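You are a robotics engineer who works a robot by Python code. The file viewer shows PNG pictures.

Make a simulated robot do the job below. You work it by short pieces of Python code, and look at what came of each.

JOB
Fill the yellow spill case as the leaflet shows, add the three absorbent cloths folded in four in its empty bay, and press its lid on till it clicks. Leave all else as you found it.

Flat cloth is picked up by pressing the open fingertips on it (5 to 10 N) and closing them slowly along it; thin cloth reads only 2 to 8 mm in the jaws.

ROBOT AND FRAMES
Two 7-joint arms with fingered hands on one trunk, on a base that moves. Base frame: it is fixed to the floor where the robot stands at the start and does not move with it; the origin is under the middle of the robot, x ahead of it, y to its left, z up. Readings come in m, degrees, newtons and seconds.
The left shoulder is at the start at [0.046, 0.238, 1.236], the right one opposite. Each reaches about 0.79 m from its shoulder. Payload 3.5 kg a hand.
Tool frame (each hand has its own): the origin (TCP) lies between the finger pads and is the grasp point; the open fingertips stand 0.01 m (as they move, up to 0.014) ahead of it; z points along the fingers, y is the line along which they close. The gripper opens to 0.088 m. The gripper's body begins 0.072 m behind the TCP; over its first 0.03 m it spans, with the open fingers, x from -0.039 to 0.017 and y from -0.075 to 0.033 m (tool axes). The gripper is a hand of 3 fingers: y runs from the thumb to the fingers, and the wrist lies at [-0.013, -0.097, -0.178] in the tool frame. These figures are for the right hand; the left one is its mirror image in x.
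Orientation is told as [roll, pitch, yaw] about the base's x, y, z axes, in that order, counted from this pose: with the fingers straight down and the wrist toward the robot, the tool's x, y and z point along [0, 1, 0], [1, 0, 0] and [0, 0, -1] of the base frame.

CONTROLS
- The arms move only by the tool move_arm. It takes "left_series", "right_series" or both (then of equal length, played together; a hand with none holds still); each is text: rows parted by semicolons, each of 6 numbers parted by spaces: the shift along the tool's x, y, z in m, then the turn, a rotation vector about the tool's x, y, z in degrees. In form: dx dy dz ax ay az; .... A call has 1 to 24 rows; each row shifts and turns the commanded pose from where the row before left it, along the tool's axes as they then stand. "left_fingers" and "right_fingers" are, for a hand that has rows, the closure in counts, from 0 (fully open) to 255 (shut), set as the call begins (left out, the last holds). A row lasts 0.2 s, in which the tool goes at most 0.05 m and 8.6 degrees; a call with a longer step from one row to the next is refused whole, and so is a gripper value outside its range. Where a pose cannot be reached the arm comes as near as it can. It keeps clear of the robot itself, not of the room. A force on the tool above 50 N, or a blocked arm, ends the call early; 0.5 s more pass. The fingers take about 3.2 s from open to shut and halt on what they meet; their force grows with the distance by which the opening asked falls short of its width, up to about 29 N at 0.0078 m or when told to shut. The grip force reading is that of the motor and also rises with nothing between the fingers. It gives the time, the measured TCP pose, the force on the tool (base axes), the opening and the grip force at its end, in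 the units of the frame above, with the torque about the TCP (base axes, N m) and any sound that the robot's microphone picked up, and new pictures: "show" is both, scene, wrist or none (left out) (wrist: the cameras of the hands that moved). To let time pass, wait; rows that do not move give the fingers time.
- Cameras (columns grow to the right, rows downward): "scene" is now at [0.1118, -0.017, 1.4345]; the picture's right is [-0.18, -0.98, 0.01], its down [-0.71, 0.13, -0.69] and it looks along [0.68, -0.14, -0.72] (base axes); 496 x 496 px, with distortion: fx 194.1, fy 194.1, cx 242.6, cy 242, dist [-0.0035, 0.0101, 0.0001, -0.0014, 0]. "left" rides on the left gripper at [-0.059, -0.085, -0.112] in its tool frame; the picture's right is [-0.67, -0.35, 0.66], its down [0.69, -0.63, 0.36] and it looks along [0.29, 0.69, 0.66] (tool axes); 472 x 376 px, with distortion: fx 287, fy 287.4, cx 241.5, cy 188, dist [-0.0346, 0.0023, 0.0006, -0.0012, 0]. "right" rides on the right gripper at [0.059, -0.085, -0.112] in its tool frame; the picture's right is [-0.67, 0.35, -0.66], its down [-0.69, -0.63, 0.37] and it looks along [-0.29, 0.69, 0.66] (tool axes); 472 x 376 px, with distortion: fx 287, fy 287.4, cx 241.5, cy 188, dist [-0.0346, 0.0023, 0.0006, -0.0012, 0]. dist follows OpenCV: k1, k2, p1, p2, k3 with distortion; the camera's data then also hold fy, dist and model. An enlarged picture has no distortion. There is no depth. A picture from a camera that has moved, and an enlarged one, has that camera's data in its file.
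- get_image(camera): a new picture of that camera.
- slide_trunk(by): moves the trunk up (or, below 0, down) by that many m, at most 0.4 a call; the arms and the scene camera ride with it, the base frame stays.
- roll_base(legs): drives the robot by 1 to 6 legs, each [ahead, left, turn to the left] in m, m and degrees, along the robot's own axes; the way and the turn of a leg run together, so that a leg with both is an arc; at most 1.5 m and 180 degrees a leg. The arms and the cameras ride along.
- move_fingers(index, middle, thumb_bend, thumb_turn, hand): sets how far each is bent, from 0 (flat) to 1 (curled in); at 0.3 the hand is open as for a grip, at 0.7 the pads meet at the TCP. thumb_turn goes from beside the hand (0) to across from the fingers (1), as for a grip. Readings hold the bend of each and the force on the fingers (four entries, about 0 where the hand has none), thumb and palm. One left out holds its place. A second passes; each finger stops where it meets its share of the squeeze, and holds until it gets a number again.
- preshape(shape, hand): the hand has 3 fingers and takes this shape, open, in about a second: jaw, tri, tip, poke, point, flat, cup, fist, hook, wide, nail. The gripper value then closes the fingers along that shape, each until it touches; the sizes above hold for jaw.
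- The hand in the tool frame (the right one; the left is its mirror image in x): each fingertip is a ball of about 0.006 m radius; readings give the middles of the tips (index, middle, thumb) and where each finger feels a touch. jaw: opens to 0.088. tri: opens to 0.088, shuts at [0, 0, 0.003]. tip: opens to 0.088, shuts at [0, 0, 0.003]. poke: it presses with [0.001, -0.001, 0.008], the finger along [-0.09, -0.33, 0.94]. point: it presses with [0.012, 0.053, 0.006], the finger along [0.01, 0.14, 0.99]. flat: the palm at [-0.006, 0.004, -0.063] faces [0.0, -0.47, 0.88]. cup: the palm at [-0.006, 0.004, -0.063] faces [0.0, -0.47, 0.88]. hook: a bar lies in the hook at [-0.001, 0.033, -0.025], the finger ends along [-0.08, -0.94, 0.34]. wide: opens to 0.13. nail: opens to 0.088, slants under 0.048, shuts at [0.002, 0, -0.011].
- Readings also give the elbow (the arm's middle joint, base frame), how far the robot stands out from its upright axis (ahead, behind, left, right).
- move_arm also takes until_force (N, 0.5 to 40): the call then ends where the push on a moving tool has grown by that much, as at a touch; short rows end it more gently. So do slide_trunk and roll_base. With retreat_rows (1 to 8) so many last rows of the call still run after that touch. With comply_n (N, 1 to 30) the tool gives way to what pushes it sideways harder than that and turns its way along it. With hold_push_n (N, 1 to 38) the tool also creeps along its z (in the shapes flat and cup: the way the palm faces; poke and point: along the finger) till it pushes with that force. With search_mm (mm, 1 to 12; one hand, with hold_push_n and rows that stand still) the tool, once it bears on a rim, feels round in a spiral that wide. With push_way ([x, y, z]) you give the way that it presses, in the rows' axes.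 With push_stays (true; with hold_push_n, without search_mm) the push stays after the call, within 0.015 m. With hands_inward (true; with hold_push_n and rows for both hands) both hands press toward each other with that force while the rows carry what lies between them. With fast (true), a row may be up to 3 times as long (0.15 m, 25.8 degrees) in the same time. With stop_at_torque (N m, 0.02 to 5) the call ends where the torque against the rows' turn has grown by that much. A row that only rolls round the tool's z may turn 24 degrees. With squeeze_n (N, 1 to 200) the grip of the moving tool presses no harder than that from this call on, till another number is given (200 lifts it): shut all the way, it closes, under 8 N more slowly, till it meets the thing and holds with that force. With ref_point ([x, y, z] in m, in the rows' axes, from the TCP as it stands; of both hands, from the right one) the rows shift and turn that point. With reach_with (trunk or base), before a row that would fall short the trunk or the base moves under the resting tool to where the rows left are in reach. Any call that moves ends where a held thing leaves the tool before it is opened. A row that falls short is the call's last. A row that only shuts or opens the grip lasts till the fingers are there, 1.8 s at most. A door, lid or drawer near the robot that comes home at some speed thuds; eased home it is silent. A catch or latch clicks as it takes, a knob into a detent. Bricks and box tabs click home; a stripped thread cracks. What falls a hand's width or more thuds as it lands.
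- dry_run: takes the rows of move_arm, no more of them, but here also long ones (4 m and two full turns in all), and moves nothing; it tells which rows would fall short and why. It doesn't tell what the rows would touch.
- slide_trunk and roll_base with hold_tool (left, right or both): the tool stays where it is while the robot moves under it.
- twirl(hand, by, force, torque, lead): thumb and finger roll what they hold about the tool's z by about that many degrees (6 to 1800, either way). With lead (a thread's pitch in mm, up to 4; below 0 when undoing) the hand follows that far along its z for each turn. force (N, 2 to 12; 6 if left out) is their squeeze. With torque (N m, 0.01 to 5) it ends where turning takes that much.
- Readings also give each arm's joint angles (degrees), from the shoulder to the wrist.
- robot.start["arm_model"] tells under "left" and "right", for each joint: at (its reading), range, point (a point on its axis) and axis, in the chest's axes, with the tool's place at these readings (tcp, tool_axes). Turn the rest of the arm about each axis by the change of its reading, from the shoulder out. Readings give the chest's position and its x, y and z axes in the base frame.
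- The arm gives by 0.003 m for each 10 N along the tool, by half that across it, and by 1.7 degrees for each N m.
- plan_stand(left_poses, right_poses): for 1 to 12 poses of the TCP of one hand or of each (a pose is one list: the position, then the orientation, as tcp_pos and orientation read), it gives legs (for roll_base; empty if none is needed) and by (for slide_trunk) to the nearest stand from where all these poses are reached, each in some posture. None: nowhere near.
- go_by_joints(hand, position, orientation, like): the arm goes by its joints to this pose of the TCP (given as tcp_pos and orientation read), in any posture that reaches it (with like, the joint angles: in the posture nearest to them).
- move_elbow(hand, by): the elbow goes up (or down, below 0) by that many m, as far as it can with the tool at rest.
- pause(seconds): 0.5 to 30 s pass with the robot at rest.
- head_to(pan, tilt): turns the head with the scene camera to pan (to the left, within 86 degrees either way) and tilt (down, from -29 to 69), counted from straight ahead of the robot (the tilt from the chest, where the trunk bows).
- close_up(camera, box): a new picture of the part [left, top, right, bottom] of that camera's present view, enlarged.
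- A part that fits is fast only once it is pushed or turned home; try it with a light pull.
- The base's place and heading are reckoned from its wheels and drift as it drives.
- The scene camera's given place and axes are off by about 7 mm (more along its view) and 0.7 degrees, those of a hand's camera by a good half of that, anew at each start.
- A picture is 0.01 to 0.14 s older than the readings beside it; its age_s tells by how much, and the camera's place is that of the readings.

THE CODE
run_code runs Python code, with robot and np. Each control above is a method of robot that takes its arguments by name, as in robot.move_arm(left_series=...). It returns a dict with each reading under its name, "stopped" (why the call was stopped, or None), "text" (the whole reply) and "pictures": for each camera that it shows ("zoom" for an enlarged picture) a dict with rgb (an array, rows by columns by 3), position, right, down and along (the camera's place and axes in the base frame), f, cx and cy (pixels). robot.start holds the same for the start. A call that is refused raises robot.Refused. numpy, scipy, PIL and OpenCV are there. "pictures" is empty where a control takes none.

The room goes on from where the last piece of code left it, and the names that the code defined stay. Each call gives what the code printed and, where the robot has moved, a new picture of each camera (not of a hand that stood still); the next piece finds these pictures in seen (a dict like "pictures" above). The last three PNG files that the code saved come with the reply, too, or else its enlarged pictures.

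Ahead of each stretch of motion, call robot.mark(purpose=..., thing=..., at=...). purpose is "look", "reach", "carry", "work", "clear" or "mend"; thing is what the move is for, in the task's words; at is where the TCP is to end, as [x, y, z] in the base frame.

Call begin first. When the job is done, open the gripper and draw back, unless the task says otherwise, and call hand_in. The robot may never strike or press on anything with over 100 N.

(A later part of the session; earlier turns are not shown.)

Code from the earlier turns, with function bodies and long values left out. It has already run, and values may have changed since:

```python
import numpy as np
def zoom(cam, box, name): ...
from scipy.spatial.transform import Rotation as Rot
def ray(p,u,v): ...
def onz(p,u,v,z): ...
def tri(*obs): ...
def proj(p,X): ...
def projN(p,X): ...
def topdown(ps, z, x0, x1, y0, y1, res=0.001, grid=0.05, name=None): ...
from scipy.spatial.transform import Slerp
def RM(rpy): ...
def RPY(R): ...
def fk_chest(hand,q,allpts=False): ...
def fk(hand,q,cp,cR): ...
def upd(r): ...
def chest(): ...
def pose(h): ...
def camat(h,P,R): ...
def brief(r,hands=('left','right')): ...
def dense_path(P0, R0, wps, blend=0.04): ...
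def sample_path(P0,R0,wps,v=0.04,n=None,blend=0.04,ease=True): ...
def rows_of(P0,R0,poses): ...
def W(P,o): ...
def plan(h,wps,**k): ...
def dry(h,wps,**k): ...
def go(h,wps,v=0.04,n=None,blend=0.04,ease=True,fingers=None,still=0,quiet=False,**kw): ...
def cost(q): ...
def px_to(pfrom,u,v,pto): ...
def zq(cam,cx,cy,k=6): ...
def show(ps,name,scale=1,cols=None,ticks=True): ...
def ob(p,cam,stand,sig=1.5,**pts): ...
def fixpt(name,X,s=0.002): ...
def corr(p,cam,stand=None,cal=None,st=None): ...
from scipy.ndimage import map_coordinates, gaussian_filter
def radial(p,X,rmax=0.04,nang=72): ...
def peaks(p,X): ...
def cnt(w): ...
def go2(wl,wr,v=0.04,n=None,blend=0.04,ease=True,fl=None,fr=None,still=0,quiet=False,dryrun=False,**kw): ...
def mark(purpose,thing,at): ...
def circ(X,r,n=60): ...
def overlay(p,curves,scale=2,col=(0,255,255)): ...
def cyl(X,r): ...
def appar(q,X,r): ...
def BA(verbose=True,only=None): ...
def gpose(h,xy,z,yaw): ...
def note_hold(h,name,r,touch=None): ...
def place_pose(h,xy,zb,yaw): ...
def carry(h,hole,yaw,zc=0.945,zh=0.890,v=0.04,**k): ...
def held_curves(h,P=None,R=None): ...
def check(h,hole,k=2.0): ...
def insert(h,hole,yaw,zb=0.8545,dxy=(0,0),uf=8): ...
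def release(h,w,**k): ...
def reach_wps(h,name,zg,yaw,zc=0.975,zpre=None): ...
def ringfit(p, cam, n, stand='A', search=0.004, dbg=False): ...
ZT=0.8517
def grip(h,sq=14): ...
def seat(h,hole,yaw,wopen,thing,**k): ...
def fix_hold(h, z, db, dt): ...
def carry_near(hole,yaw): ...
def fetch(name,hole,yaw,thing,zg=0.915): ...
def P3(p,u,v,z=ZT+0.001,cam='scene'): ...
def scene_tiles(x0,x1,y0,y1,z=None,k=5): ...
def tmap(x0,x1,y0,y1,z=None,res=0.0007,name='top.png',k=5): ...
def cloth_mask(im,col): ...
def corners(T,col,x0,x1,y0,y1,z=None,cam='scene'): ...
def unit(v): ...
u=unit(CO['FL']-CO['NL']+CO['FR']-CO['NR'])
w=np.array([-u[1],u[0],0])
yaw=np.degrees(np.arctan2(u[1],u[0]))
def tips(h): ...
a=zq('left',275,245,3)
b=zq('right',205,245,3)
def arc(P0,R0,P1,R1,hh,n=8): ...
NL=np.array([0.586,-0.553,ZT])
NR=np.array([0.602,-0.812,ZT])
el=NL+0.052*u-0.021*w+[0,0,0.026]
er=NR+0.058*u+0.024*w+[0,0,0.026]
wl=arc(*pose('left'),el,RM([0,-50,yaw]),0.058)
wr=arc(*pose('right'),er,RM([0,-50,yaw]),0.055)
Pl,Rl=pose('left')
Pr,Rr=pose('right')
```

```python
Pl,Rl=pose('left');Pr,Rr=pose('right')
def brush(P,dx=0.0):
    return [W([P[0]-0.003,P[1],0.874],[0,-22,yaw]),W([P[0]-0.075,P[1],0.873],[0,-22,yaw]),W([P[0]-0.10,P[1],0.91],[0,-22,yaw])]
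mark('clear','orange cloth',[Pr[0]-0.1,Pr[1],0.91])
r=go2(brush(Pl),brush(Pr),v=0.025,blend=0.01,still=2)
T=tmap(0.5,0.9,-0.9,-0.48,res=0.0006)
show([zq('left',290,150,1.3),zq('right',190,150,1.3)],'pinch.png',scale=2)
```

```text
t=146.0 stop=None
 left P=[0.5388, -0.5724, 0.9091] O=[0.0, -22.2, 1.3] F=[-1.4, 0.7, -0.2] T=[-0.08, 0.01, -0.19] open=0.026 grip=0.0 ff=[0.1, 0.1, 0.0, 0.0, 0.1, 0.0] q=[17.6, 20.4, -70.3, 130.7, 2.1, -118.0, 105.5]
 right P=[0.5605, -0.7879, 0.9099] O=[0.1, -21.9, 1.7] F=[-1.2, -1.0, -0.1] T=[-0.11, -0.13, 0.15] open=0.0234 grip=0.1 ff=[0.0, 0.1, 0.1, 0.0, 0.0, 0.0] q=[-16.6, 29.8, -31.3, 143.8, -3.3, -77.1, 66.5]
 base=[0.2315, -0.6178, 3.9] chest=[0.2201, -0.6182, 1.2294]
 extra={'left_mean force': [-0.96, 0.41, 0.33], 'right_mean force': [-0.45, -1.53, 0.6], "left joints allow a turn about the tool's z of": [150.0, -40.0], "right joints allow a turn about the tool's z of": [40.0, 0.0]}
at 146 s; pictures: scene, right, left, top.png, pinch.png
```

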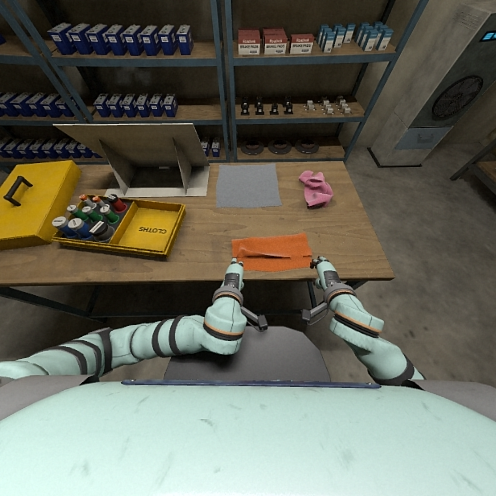

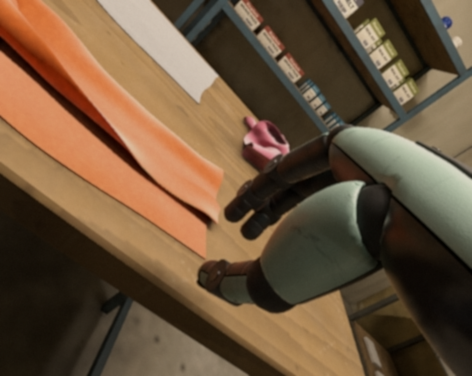

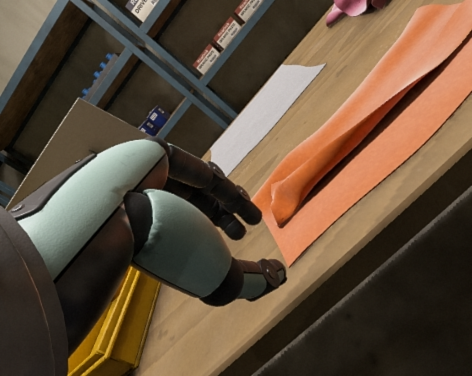

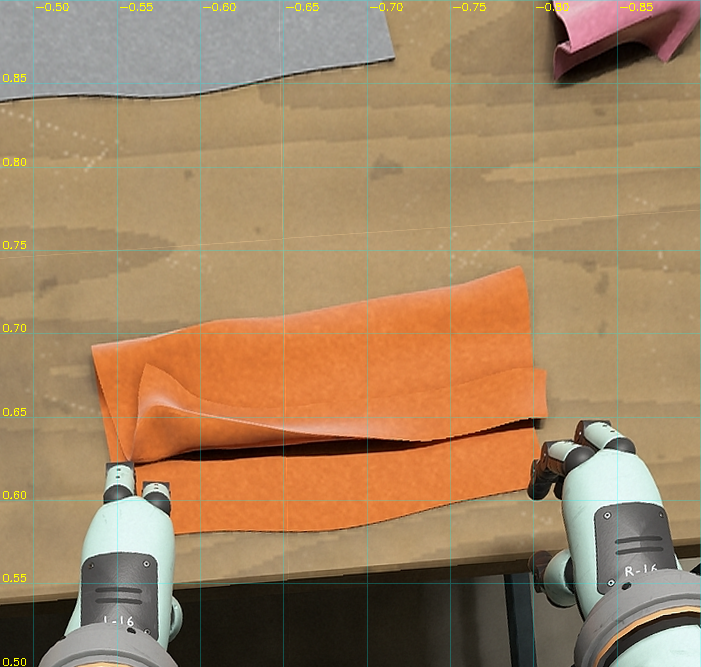

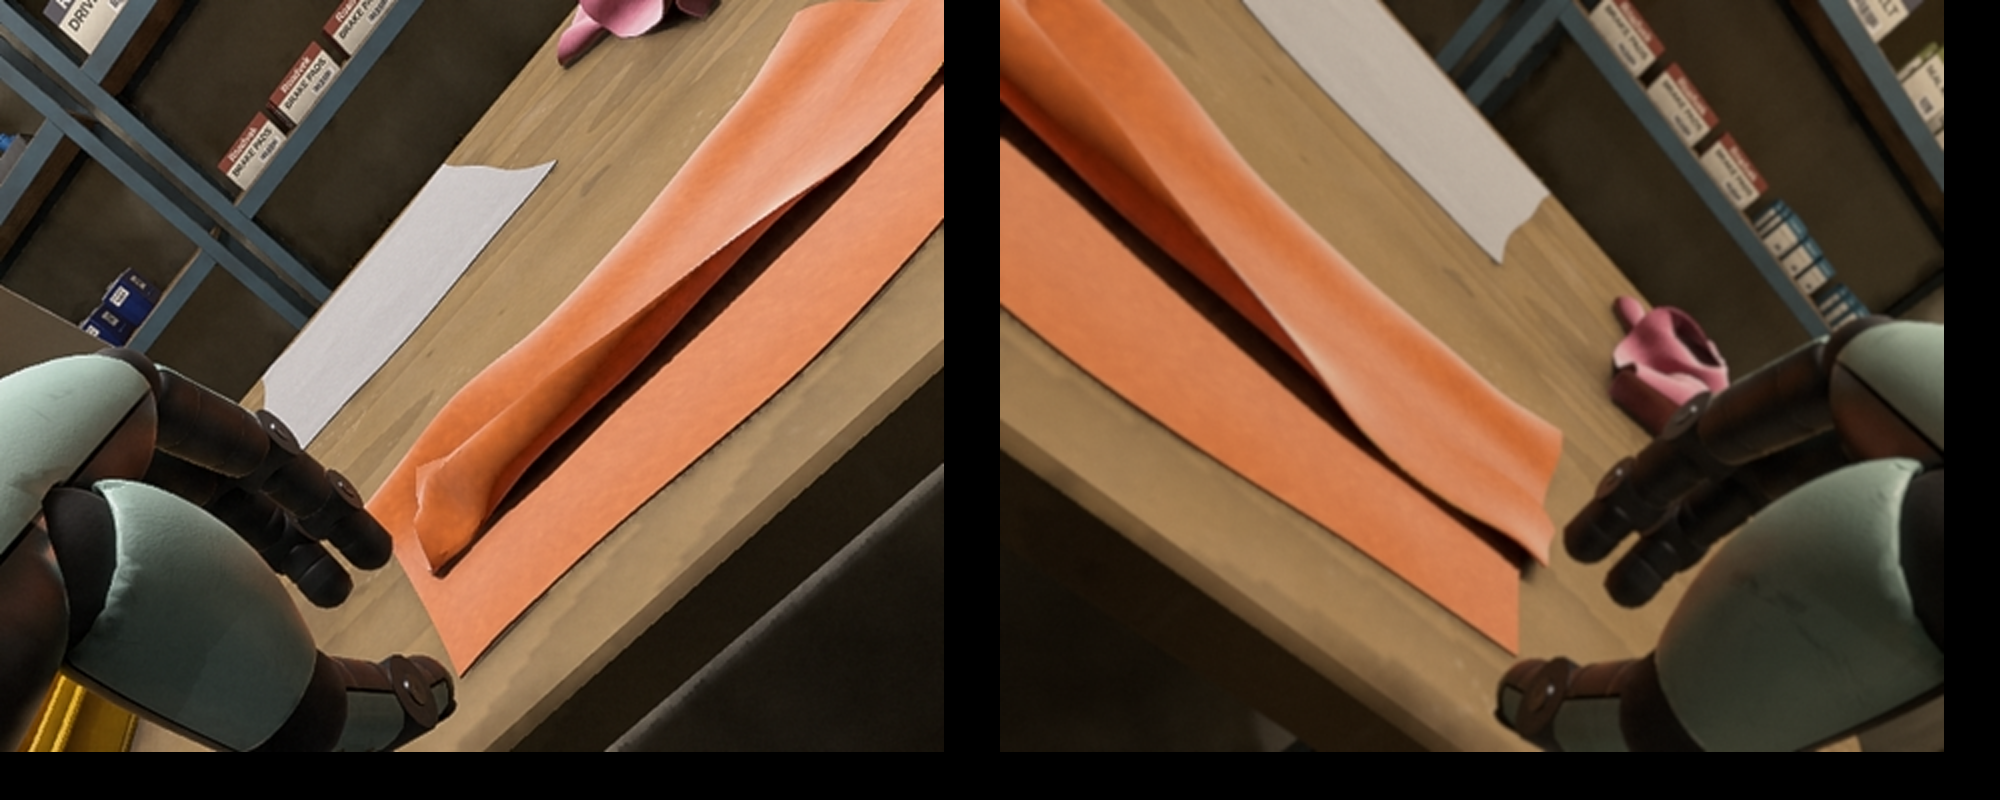

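```python
ZL=zq('left',320,175,2.5);ZR=zq('right',185,195,2.5);ZS1=zq('scene',250,250,6);ZS2=zq('scene',295,250,6)
show([ZL,ZR,ZS1,ZS2],'pinch.png',scale=2,cols=2)
```

```text
at 146 s; pictures: pinch.png
```

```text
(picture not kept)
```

```python
k=1/(0.966*2)
def T2(p1,c1,a,p2,c2,b,k=1): return tri((corr(p1,c1),a[0]*k,a[1]*k),(corr(p2,c2),b[0]*k,b[1]*k))
print('hem tip',T2(ZL,'left',(216,409),ZS1,'scene',(372,394),k))
print('fold pt',T2(ZL,'left',(250,607),ZS1,'scene',(320,569),k))
print('hem side',T2(ZL,'left',(240,430),ZS1,'scene',(380,462),k))
print('R corner',T2(ZR,'right',(614,499),ZS2,'scene',(676,540),k))
print('R pleat',T2(ZR,'right',(629,432),ZS2,'scene',(665,455),k))
print('R crease',T2(ZR,'right',(642,243),ZS2,'scene',(591,277),k))
print('NR',onz(corr(ZR,'right'),557*k,668*k,ZT+0.001),'NL',onz(corr(seen['left'],'left'),289,267,ZT+0.001))
# rim curve: intersect scene rays with the rim as seen by a hand camera
def curve_tri(ps,pts,ph,cam,poly,k=1):
    qs=corr(ps,'scene');qh=corr(ph,cam);poly=np.array(poly,float)*k
    dens=np.concatenate([np.linspace(poly[i],poly[i+1],40) for i in range(len(poly)-1)]);out=[]
    for u_,v_ in pts:
        zs_=np.arange(ZT-0.005,ZT+0.08,0.0005);Xs=np.array([onz(qs,u_*k,v_*k,z) for z in zs_]);a,b=projN(qh,Xs)
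        D=np.hypot(a[:,None]-dens[:,0],b[:,None]-dens[:,1]).min(1);i=D.argmin();out.append(Xs[i]);print('  ',Xs[i],round(D[i],1))
    return np.array(out)
_=curve_tri(ZS1,[(450,482),(560,502),(700,531),(900,562)],ZL,'left',[(300,375),(450,247),(600,135),(783,0)],k)
_=curve_tri(ZS2,[(150,530),(300,555),(420,566),(520,556),(620,540)],ZR,'right',[(77,0),(170,130),(260,232),(350,315),(450,380),(540,435),(614,499)],k)
```

```text
hem tip (array([ 0.6747, -0.569 ,  0.8645]), [0.0002, 0.0002])
fold pt (array([ 0.6202, -0.5582,  0.8567]), [0.0001, 0.0001])
hem side (array([ 0.6495, -0.5743,  0.8692]), [0.0011, 0.0011])
R corner (array([ 0.6433, -0.805 ,  0.8632]), [0.0007, 0.0007])
R pleat (array([ 0.6742, -0.8067,  0.8582]), [0.0006, 0.0006])
R crease (array([ 0.7321, -0.7899,  0.8641]), [0.0013, 0.0013])
NR [ 0.6122 -0.8117  0.8527] NL [ 0.5747 -0.5544  0.8527]
   [ 0.642  -0.5937  0.8727] 0.1
   [ 0.6377 -0.6249  0.8727] 0.8
   [ 0.6329 -0.6643  0.8697] 1.1
   [ 0.6322 -0.7214  0.8602] 115.2
   [ 0.6452 -0.6583  0.8467] 123.0
   [ 0.6282 -0.698   0.8687] 0.6
   [ 0.6311 -0.7327  0.8612] 0.5
   [ 0.6371 -0.7613  0.8597] 0.3
   [ 0.6426 -0.7888  0.8627] 0.1
at 146 s; pictures: none, as the robot has not moved
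```

```python
mark('mend','rim of the orange cloth',[0.657,-0.785,0.875])
wl=[W([0.60,-0.597,0.912],[0,-8,yaw]),W([0.631,-0.597,0.895],[0,-2,yaw]),W([0.631,-0.597,0.8675],[0,-2,yaw])]
wr=[W([0.60,-0.785,0.885],[0,-42,yaw]),W([0.625,-0.785,0.8755],[0,-42,yaw]),W([0.661,-0.785,0.8755],[0,-42,yaw])]
r=go2(wl,wr,v=0.02,blend=0.01,fl=cnt(0.040),fr=cnt(0.024),still=1)
print(tips('left'),tips('right'))
show([zq('left',290,230,2),zq('right',190,230,2)],'pinch.png',scale=2)
```

```text
t=148.6 stop=None
 left P=[0.6308, -0.5965, 0.8679] O=[0.1, -2.3, 1.5] F=[-0.7, 1.5, 0.5] T=[-0.24, 0.03, -0.02] open=0.0398 grip=0.1 ff=[0.0, 0.0, 0.1, 0.0, 0.0, 0.1] q=[27.0, 9.6, -50.4, 107.9, 27.9, -112.1, 92.4]
 right P=[0.6607, -0.7845, 0.8765] O=[0.0, -42.0, 1.3] F=[-1.4, -0.1, -0.3] T=[-0.17, -0.28, -0.08] open=0.0234 grip=0.1 ff=[0.0, 0.0, 0.1, 0.1, 0.0, 0.1] q=[-8.3, 26.7, -31.2, 118.7, -39.7, -47.8, 83.4]
 base=[0.2315, -0.6178, 3.9] chest=[0.2201, -0.6179, 1.2293]
 extra={"left joints allow a turn about the tool's z of": [310.0, -20.0], "right joints allow a turn about the tool's z of": [40.0, -150.0]}
[[ 0.6571 -0.6013  0.8658]
 [ 0.6566 -0.5859  0.8662]
 [ 0.6041 -0.5976  0.8649]] [[ 0.677  -0.7793  0.8863]
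 [ 0.6771 -0.7947  0.8859]
 [ 0.6483 -0.7839  0.8614]]
at 149 s; pictures: scene, right, left, pinch.png
```

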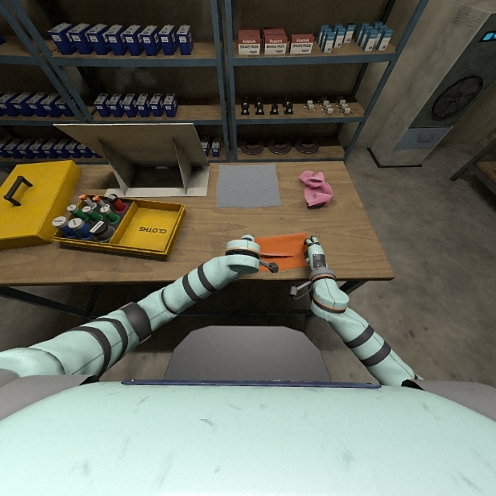

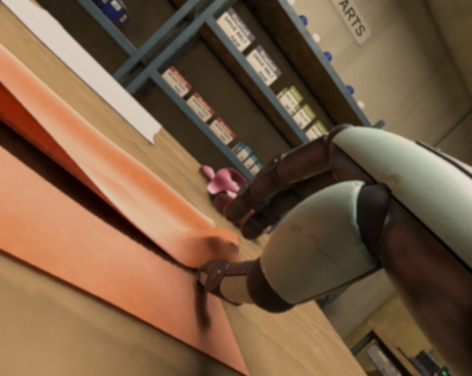

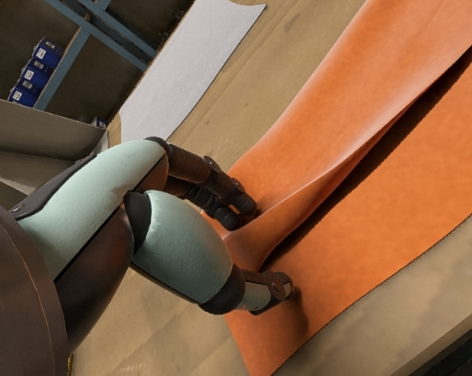

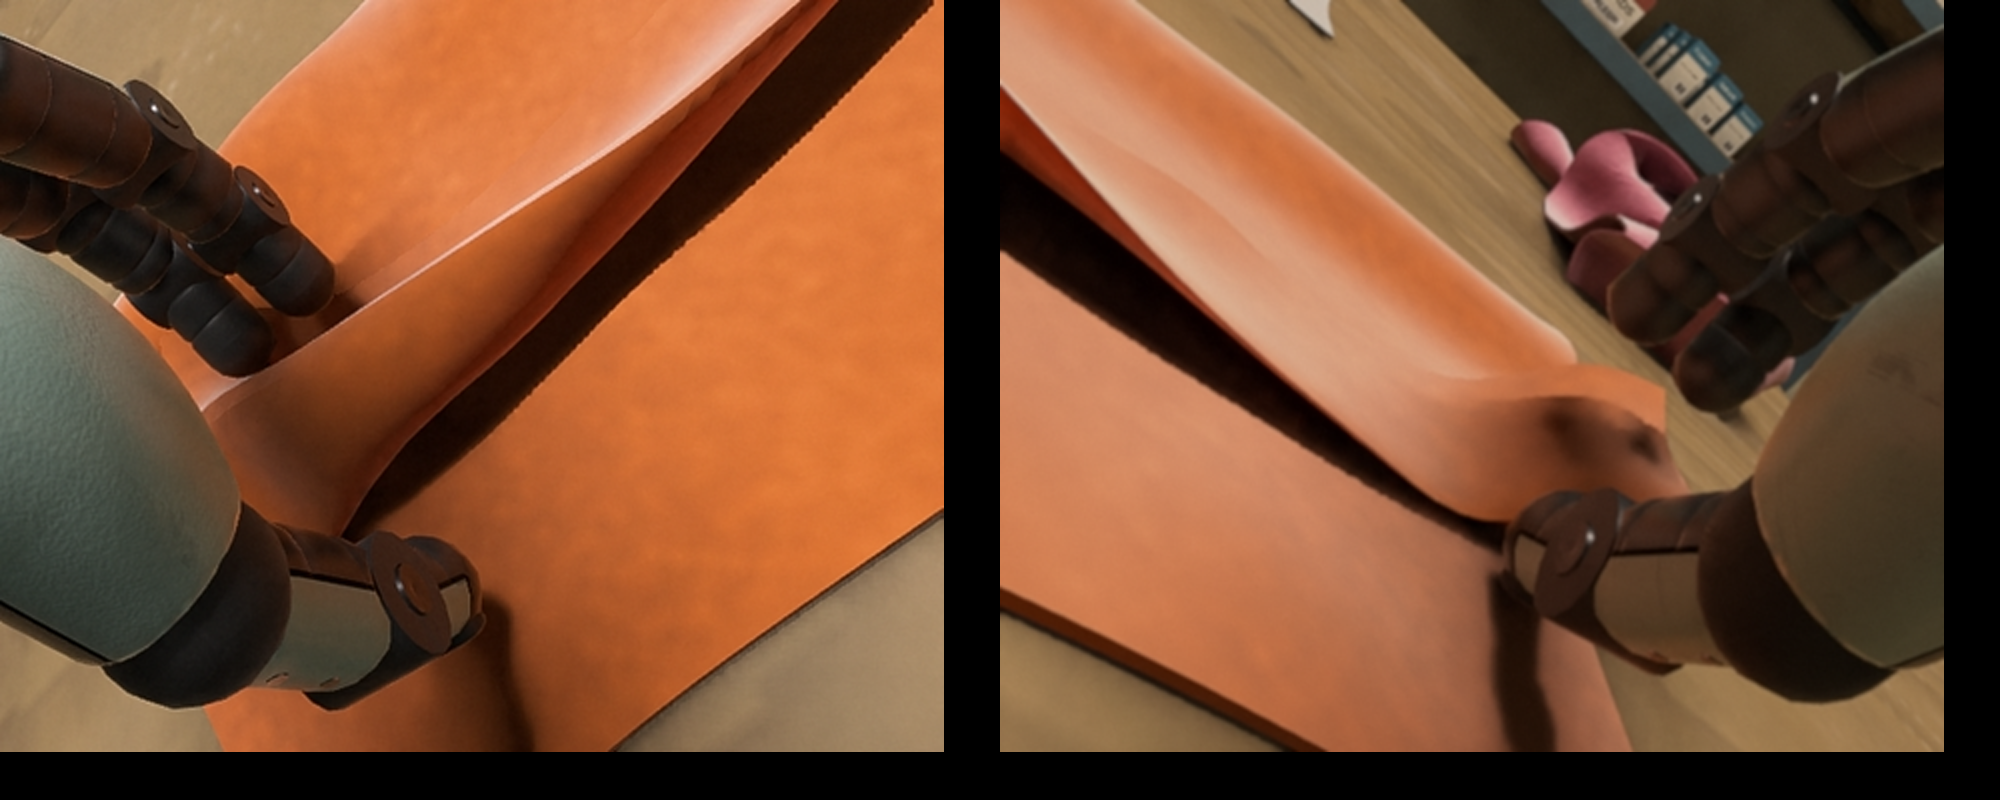

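```python
r=go('right',[W([0.668,-0.785,0.874],[0,-20,yaw]),W([0.672,-0.785,0.8655],[0,-2,yaw])],v=0.035,fingers=cnt(0.037),quiet=True)
Pl,Rl=pose('left');Pr,Rr=pose('right')
r=go2([(Pl,Rl)],[(Pr+[-0.012,0,0],Rr)],n=7,ease=False,fl=255,fr=255,still=1)
print(tips('left'),tips('right'))
show([zq('left',290,230,2),zq('right',190,230,2)],'pinch.png',scale=2)
```

```text
t=152.9 stop=None
 left P=[0.6307, -0.5966, 0.8686] O=[0.1, -2.3, 1.5] F=[-0.4, 1.1, 2.6] T=[-0.28, -0.01, -0.1] open=0.0 grip=0.0 ff=[0.0, 0.0, 0.0, 0.1, 0.1, 0.0] q=[27.0, 9.5, -50.4, 108.0, 28.0, -112.3, 92.4]
 right P=[0.6599, -0.7844, 0.8655] O=[-0.1, -2.3, 1.7] F=[-0.6, -1.4, 1.2] T=[0.36, -0.31, 0.29] open=0.0 grip=28.9 ff=[0.0, 0.1, 0.0, 0.0, 0.0, 0.0] q=[8.2, 24.5, -22.2, 121.0, 32.8, -97.4, 64.5]
 base=[0.2315, -0.6178, 3.9] chest=[0.2203, -0.6178, 1.2291]
 extra={"left joints allow a turn about the tool's z of": [310.0, -20.0], "right joints allow a turn about the tool's z of": [50.0, -300.0]}
[[ 0.6368 -0.6016  0.8646]
 [ 0.6324 -0.5866  0.8643]
 [ 0.6236 -0.5973  0.8639]] [[ 0.662  -0.7774  0.8617]
 [ 0.6609 -0.7949  0.8627]
 [ 0.6527 -0.7847  0.8611]]
at 153 s; pictures: scene, right, left, pinch.png
```

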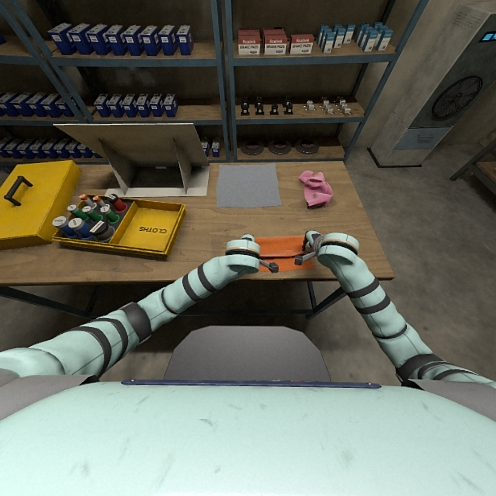

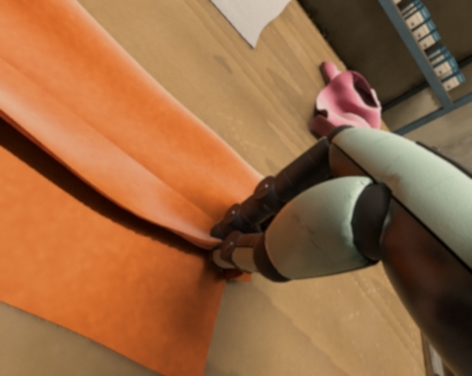

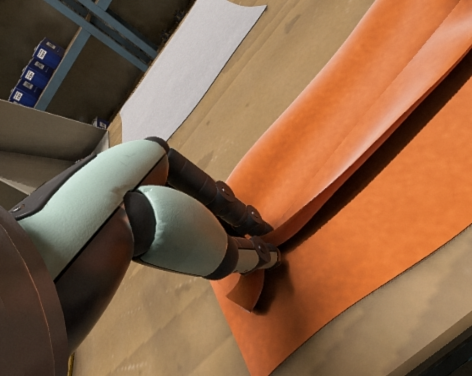

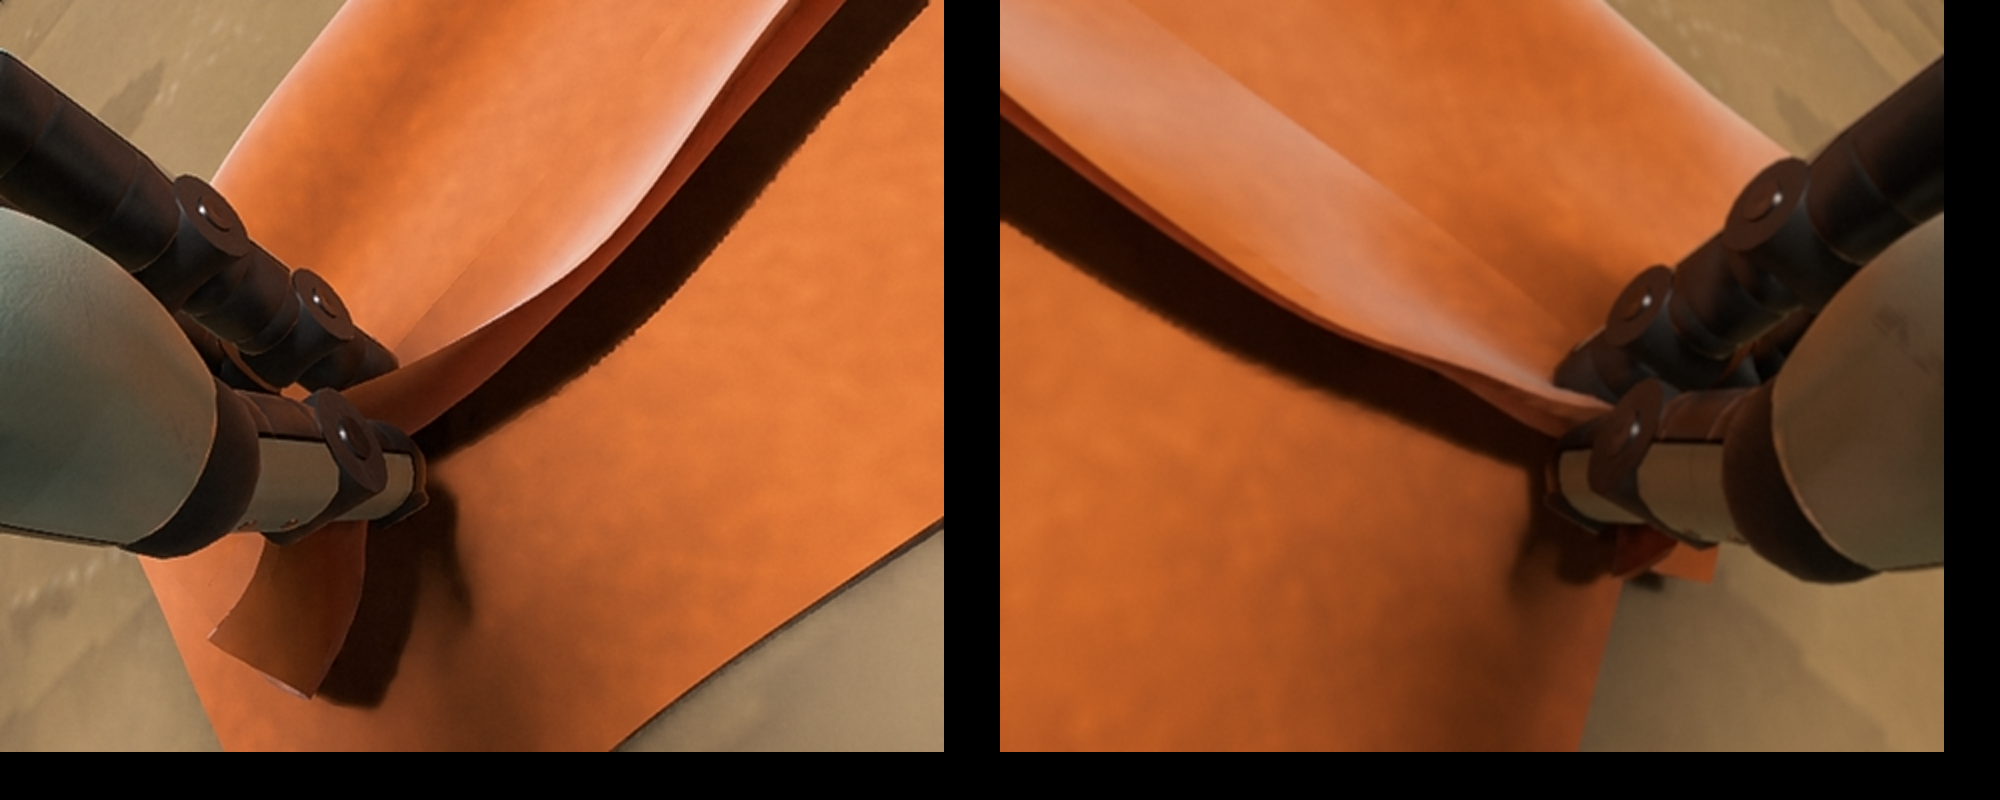

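```python
r=go2([W([0.626,-0.596,0.882],[0,-12,yaw]),W([0.602,-0.594,0.875],[0,-35,yaw])],[W([0.654,-0.785,0.878],[0,-8,yaw]),W([0.632,-0.786,0.872],[0,-22,yaw])],v=0.025,blend=0.01,fl=255,fr=255,still=1)
T=tmap(0.5,0.9,-0.9,-0.48,res=0.0006)
show([zq('left',290,220,1.6),zq('right',190,220,1.6)],'pinch.png',scale=2)
```

```text
t=156.5 stop=None
 left P=[0.6015, -0.5941, 0.874] O=[0.1, -34.7, 1.7] F=[-1.2, -2.0, 0.1] T=[0.07, 0.08, 0.1] open=0.0 grip=28.8 ff=[0.1, 0.1, 0.1, 0.1, 0.0, 0.1] q=[23.3, 18.6, -73.5, 111.8, -15.3, -101.8, 111.6]
 right P=[0.6314, -0.7862, 0.8722] O=[0.1, -21.7, 1.2] F=[-0.1, 3.3, 0.7] T=[0.01, -0.08, 0.02] open=0.0 grip=29.2 ff=[0.1, 0.0, 0.0, 0.0, 0.0, 0.0] q=[-5.0, 29.4, -29.8, 128.4, -0.1, -72.0, 68.7]
 base=[0.2315, -0.6178, 3.9] chest=[0.2196, -0.6178, 1.2295]
 extra={"left joints allow a turn about the tool's z of": [150.0, -50.0], "right joints allow a turn about the tool's z of": [50.0, -100.0]}
at 157 s; pictures: scene, right, left, top.png, pinch.png
```

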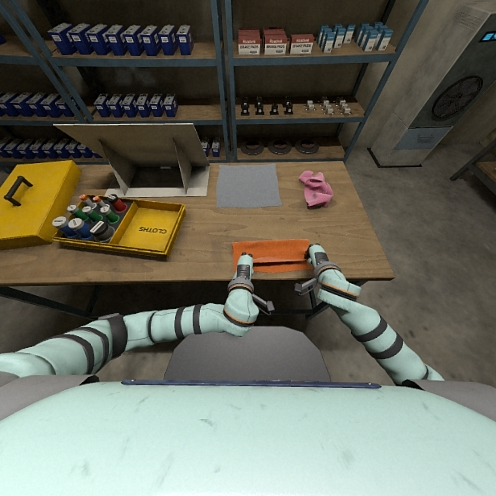

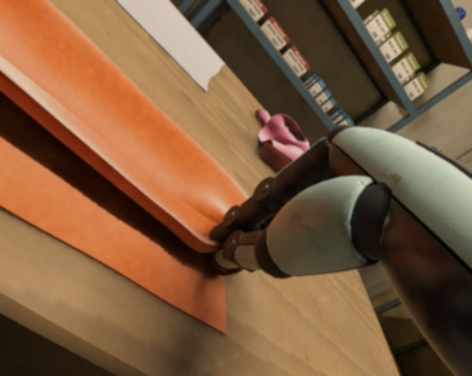

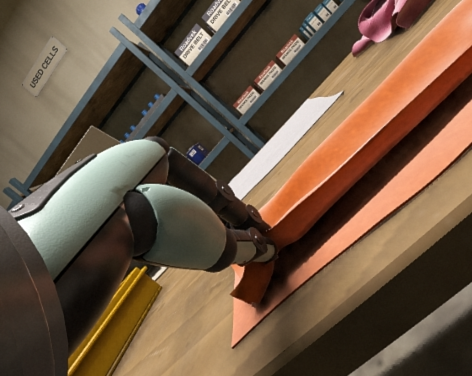

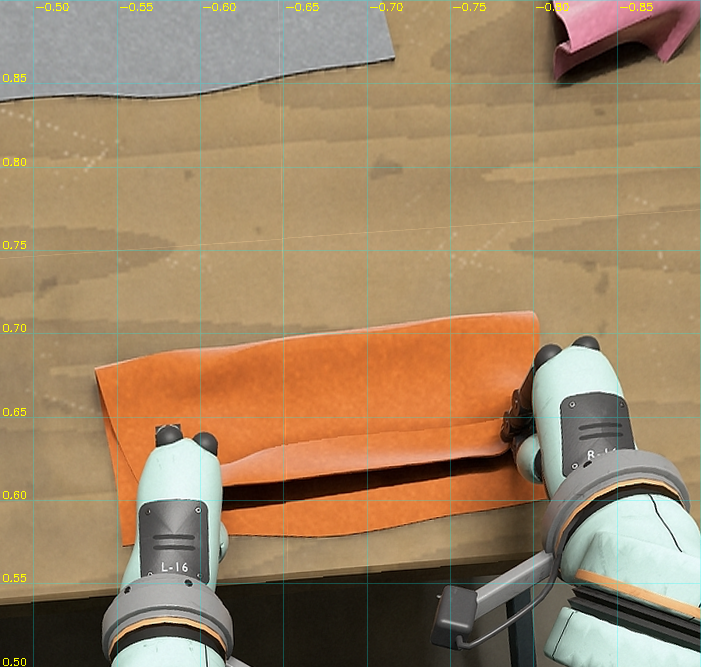

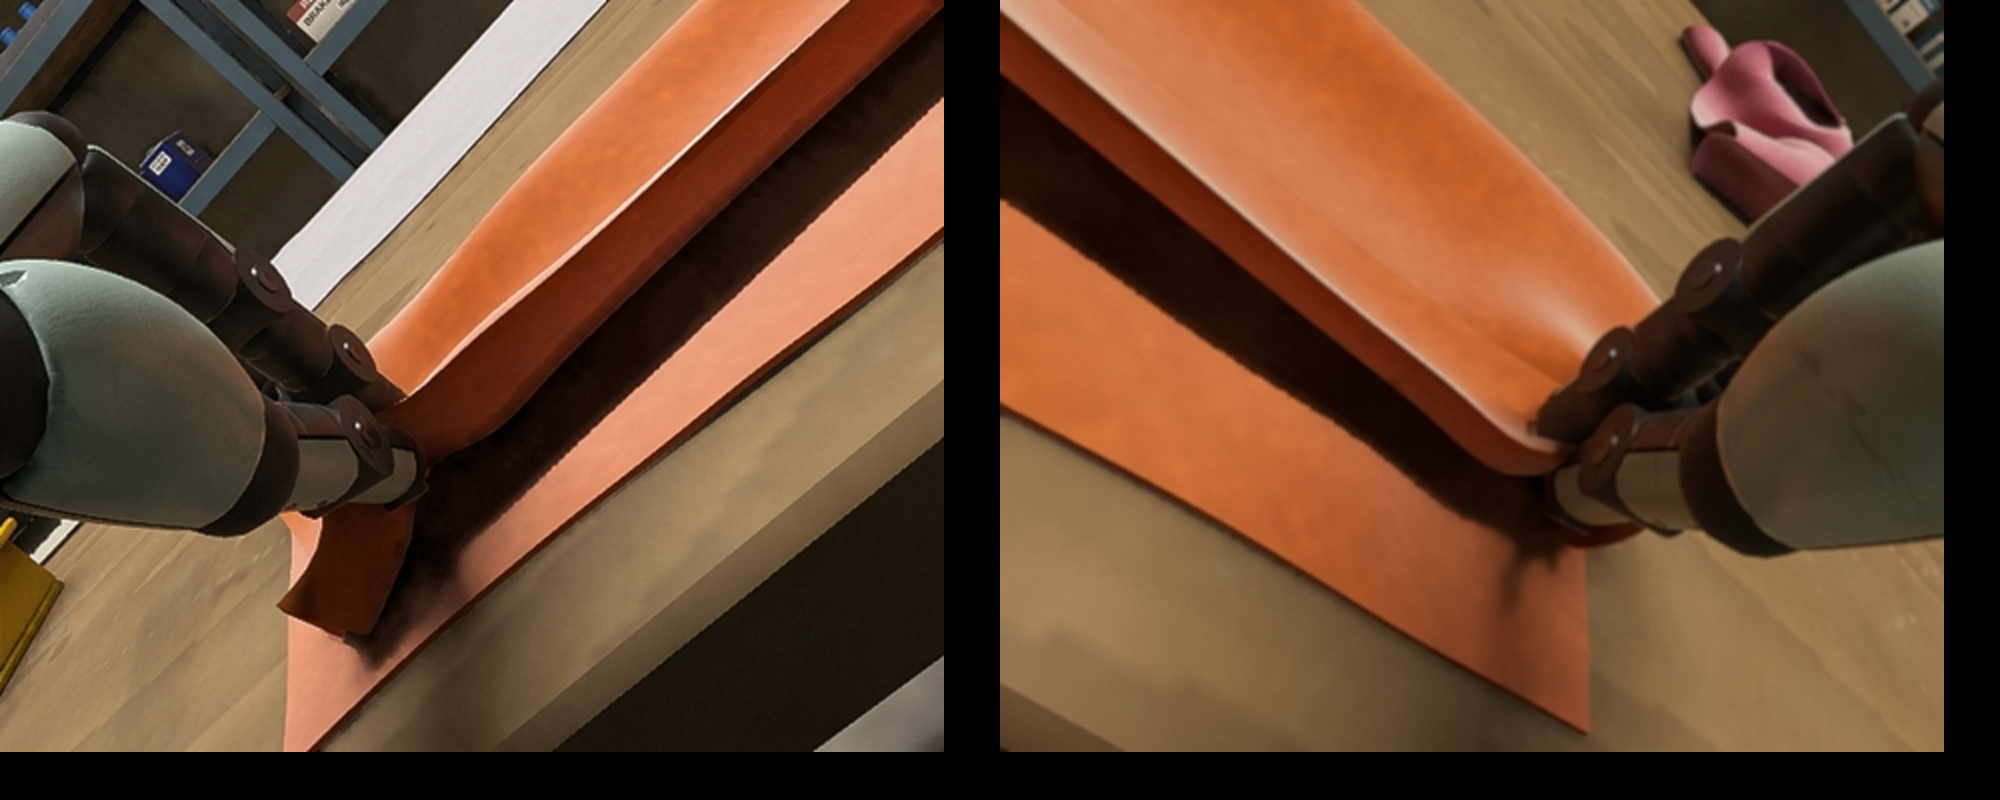

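```python
Pl,Rl=pose('left');Pr,Rr=pose('right')
mark('clear','orange cloth',[0.58,-0.80,0.92])
r=go2([(Pl+[-0.002,0,0.002],Rl)],[(Pr+[-0.002,0,0.002],Rr)],n=3,ease=False,fl=cnt(0.022),fr=cnt(0.022),quiet=True)
r=go2([(Pl+[-0.035,0,0.006],Rl),W([0.55,-0.56,0.92],[0,-20,yaw])],[(Pr+[-0.035,0,0.006],Rr),W([0.58,-0.83,0.92],[0,-15,yaw])],v=0.025,blend=0.01,still=2)
T=tmap(0.5,0.9,-0.9,-0.48,res=0.0006)
show([zq('left',310,170,1.3),zq('right',170,170,1.3)],'pinch.png',scale=2)
```

```text
t=161.1 stop=None
 left P=[0.5502, -0.5605, 0.9205] O=[0.2, -20.2, 1.2] F=[-1.4, 0.6, 0.7] T=[-0.18, 0.08, 0.05] open=0.0214 grip=0.1 ff=[0.0, 0.0, 0.0, 0.0, 0.0, 0.0] q=[15.3, 19.5, -63.5, 132.8, 5.1, -116.3, 97.8]
 right P=[0.5809, -0.8277, 0.9175] O=[0.1, -15.5, 1.3] F=[-1.7, -1.3, 0.3] T=[0.01, -0.15, 0.21] open=0.0218 grip=0.0 ff=[0.0, 0.1, 0.0, 0.0, 0.1, 0.0] q=[-14.7, 26.8, -16.0, 143.9, 19.3, -83.9, 55.6]
 base=[0.2315, -0.6178, 3.9] chest=[0.2194, -0.6176, 1.2288]
 extra={'right hand out of reach, approached as far as the arm can': 'row 7 (row 7: joint 4 at its end (1 is at the shoulder); short by 0.004 m and 0.0 degrees)', "left joints allow a turn about the tool's z of": [360.0, -40.0], "right joints allow a turn about the tool's z of": [40.0, -310.0]}
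at 161 s; pictures: scene, right, left, top.png, pinch.png
```

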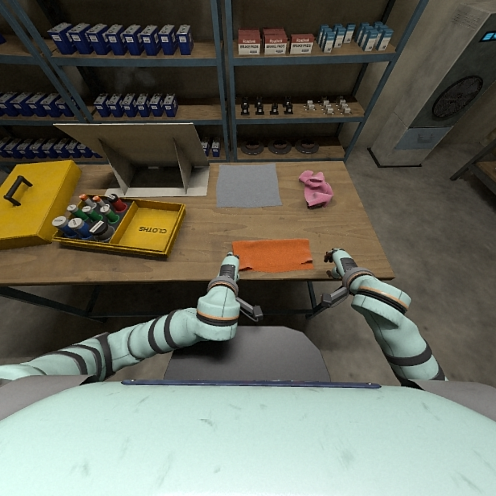

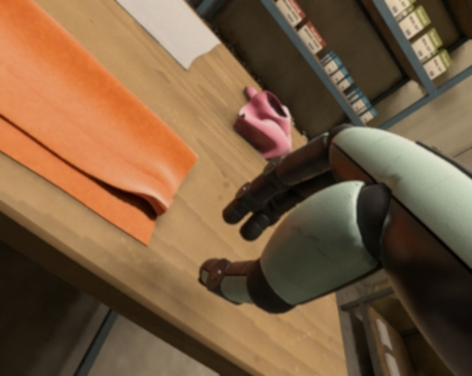

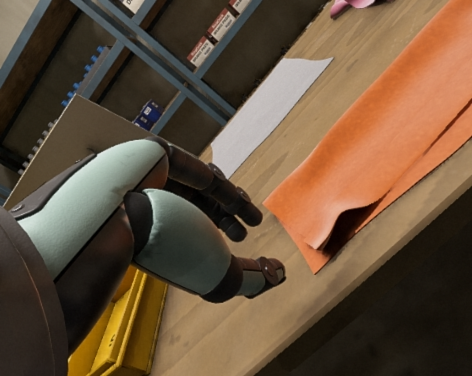

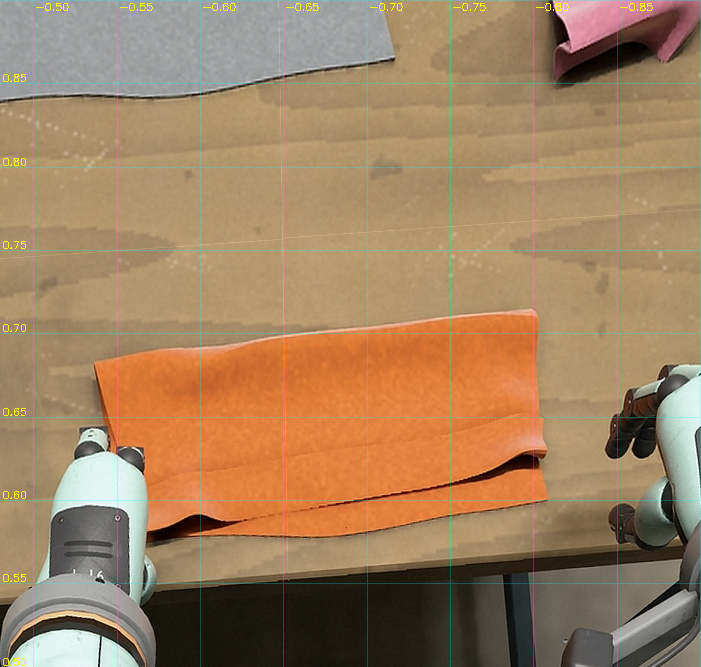

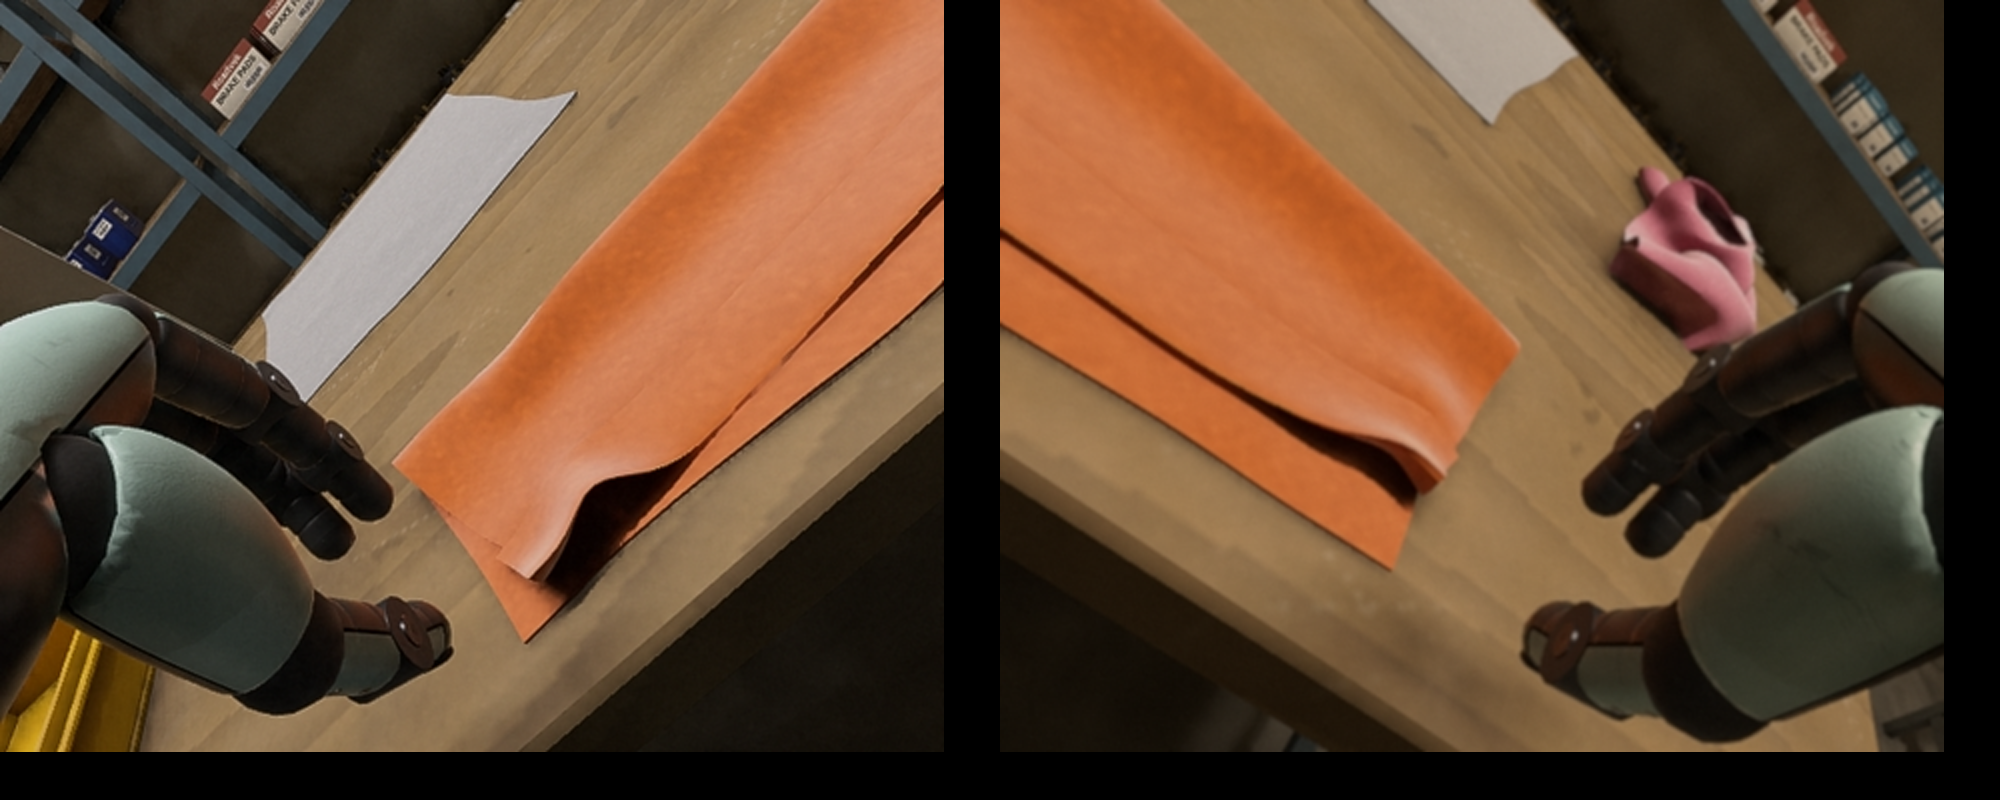

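```python
ZL=zq('left',318,235,4);ZR=zq('right',155,195,4);ZS1=zq('scene',255,255,6);ZS2=zq('scene',295,255,6)
def enh(p):
    im=p['rgb'].astype(float); g=gaussian_filter(im,(15,15,0)); return np.clip(g+(gaussian_filter(im,(0.8,0.8,0))-g)*3,0,255).astype(np.uint8)
show([enh(ZL),enh(ZR),enh(ZS1),enh(ZS2)],'pinch.png',scale=1.8,cols=2)
```

```text
at 161 s; pictures: pinch.png
```

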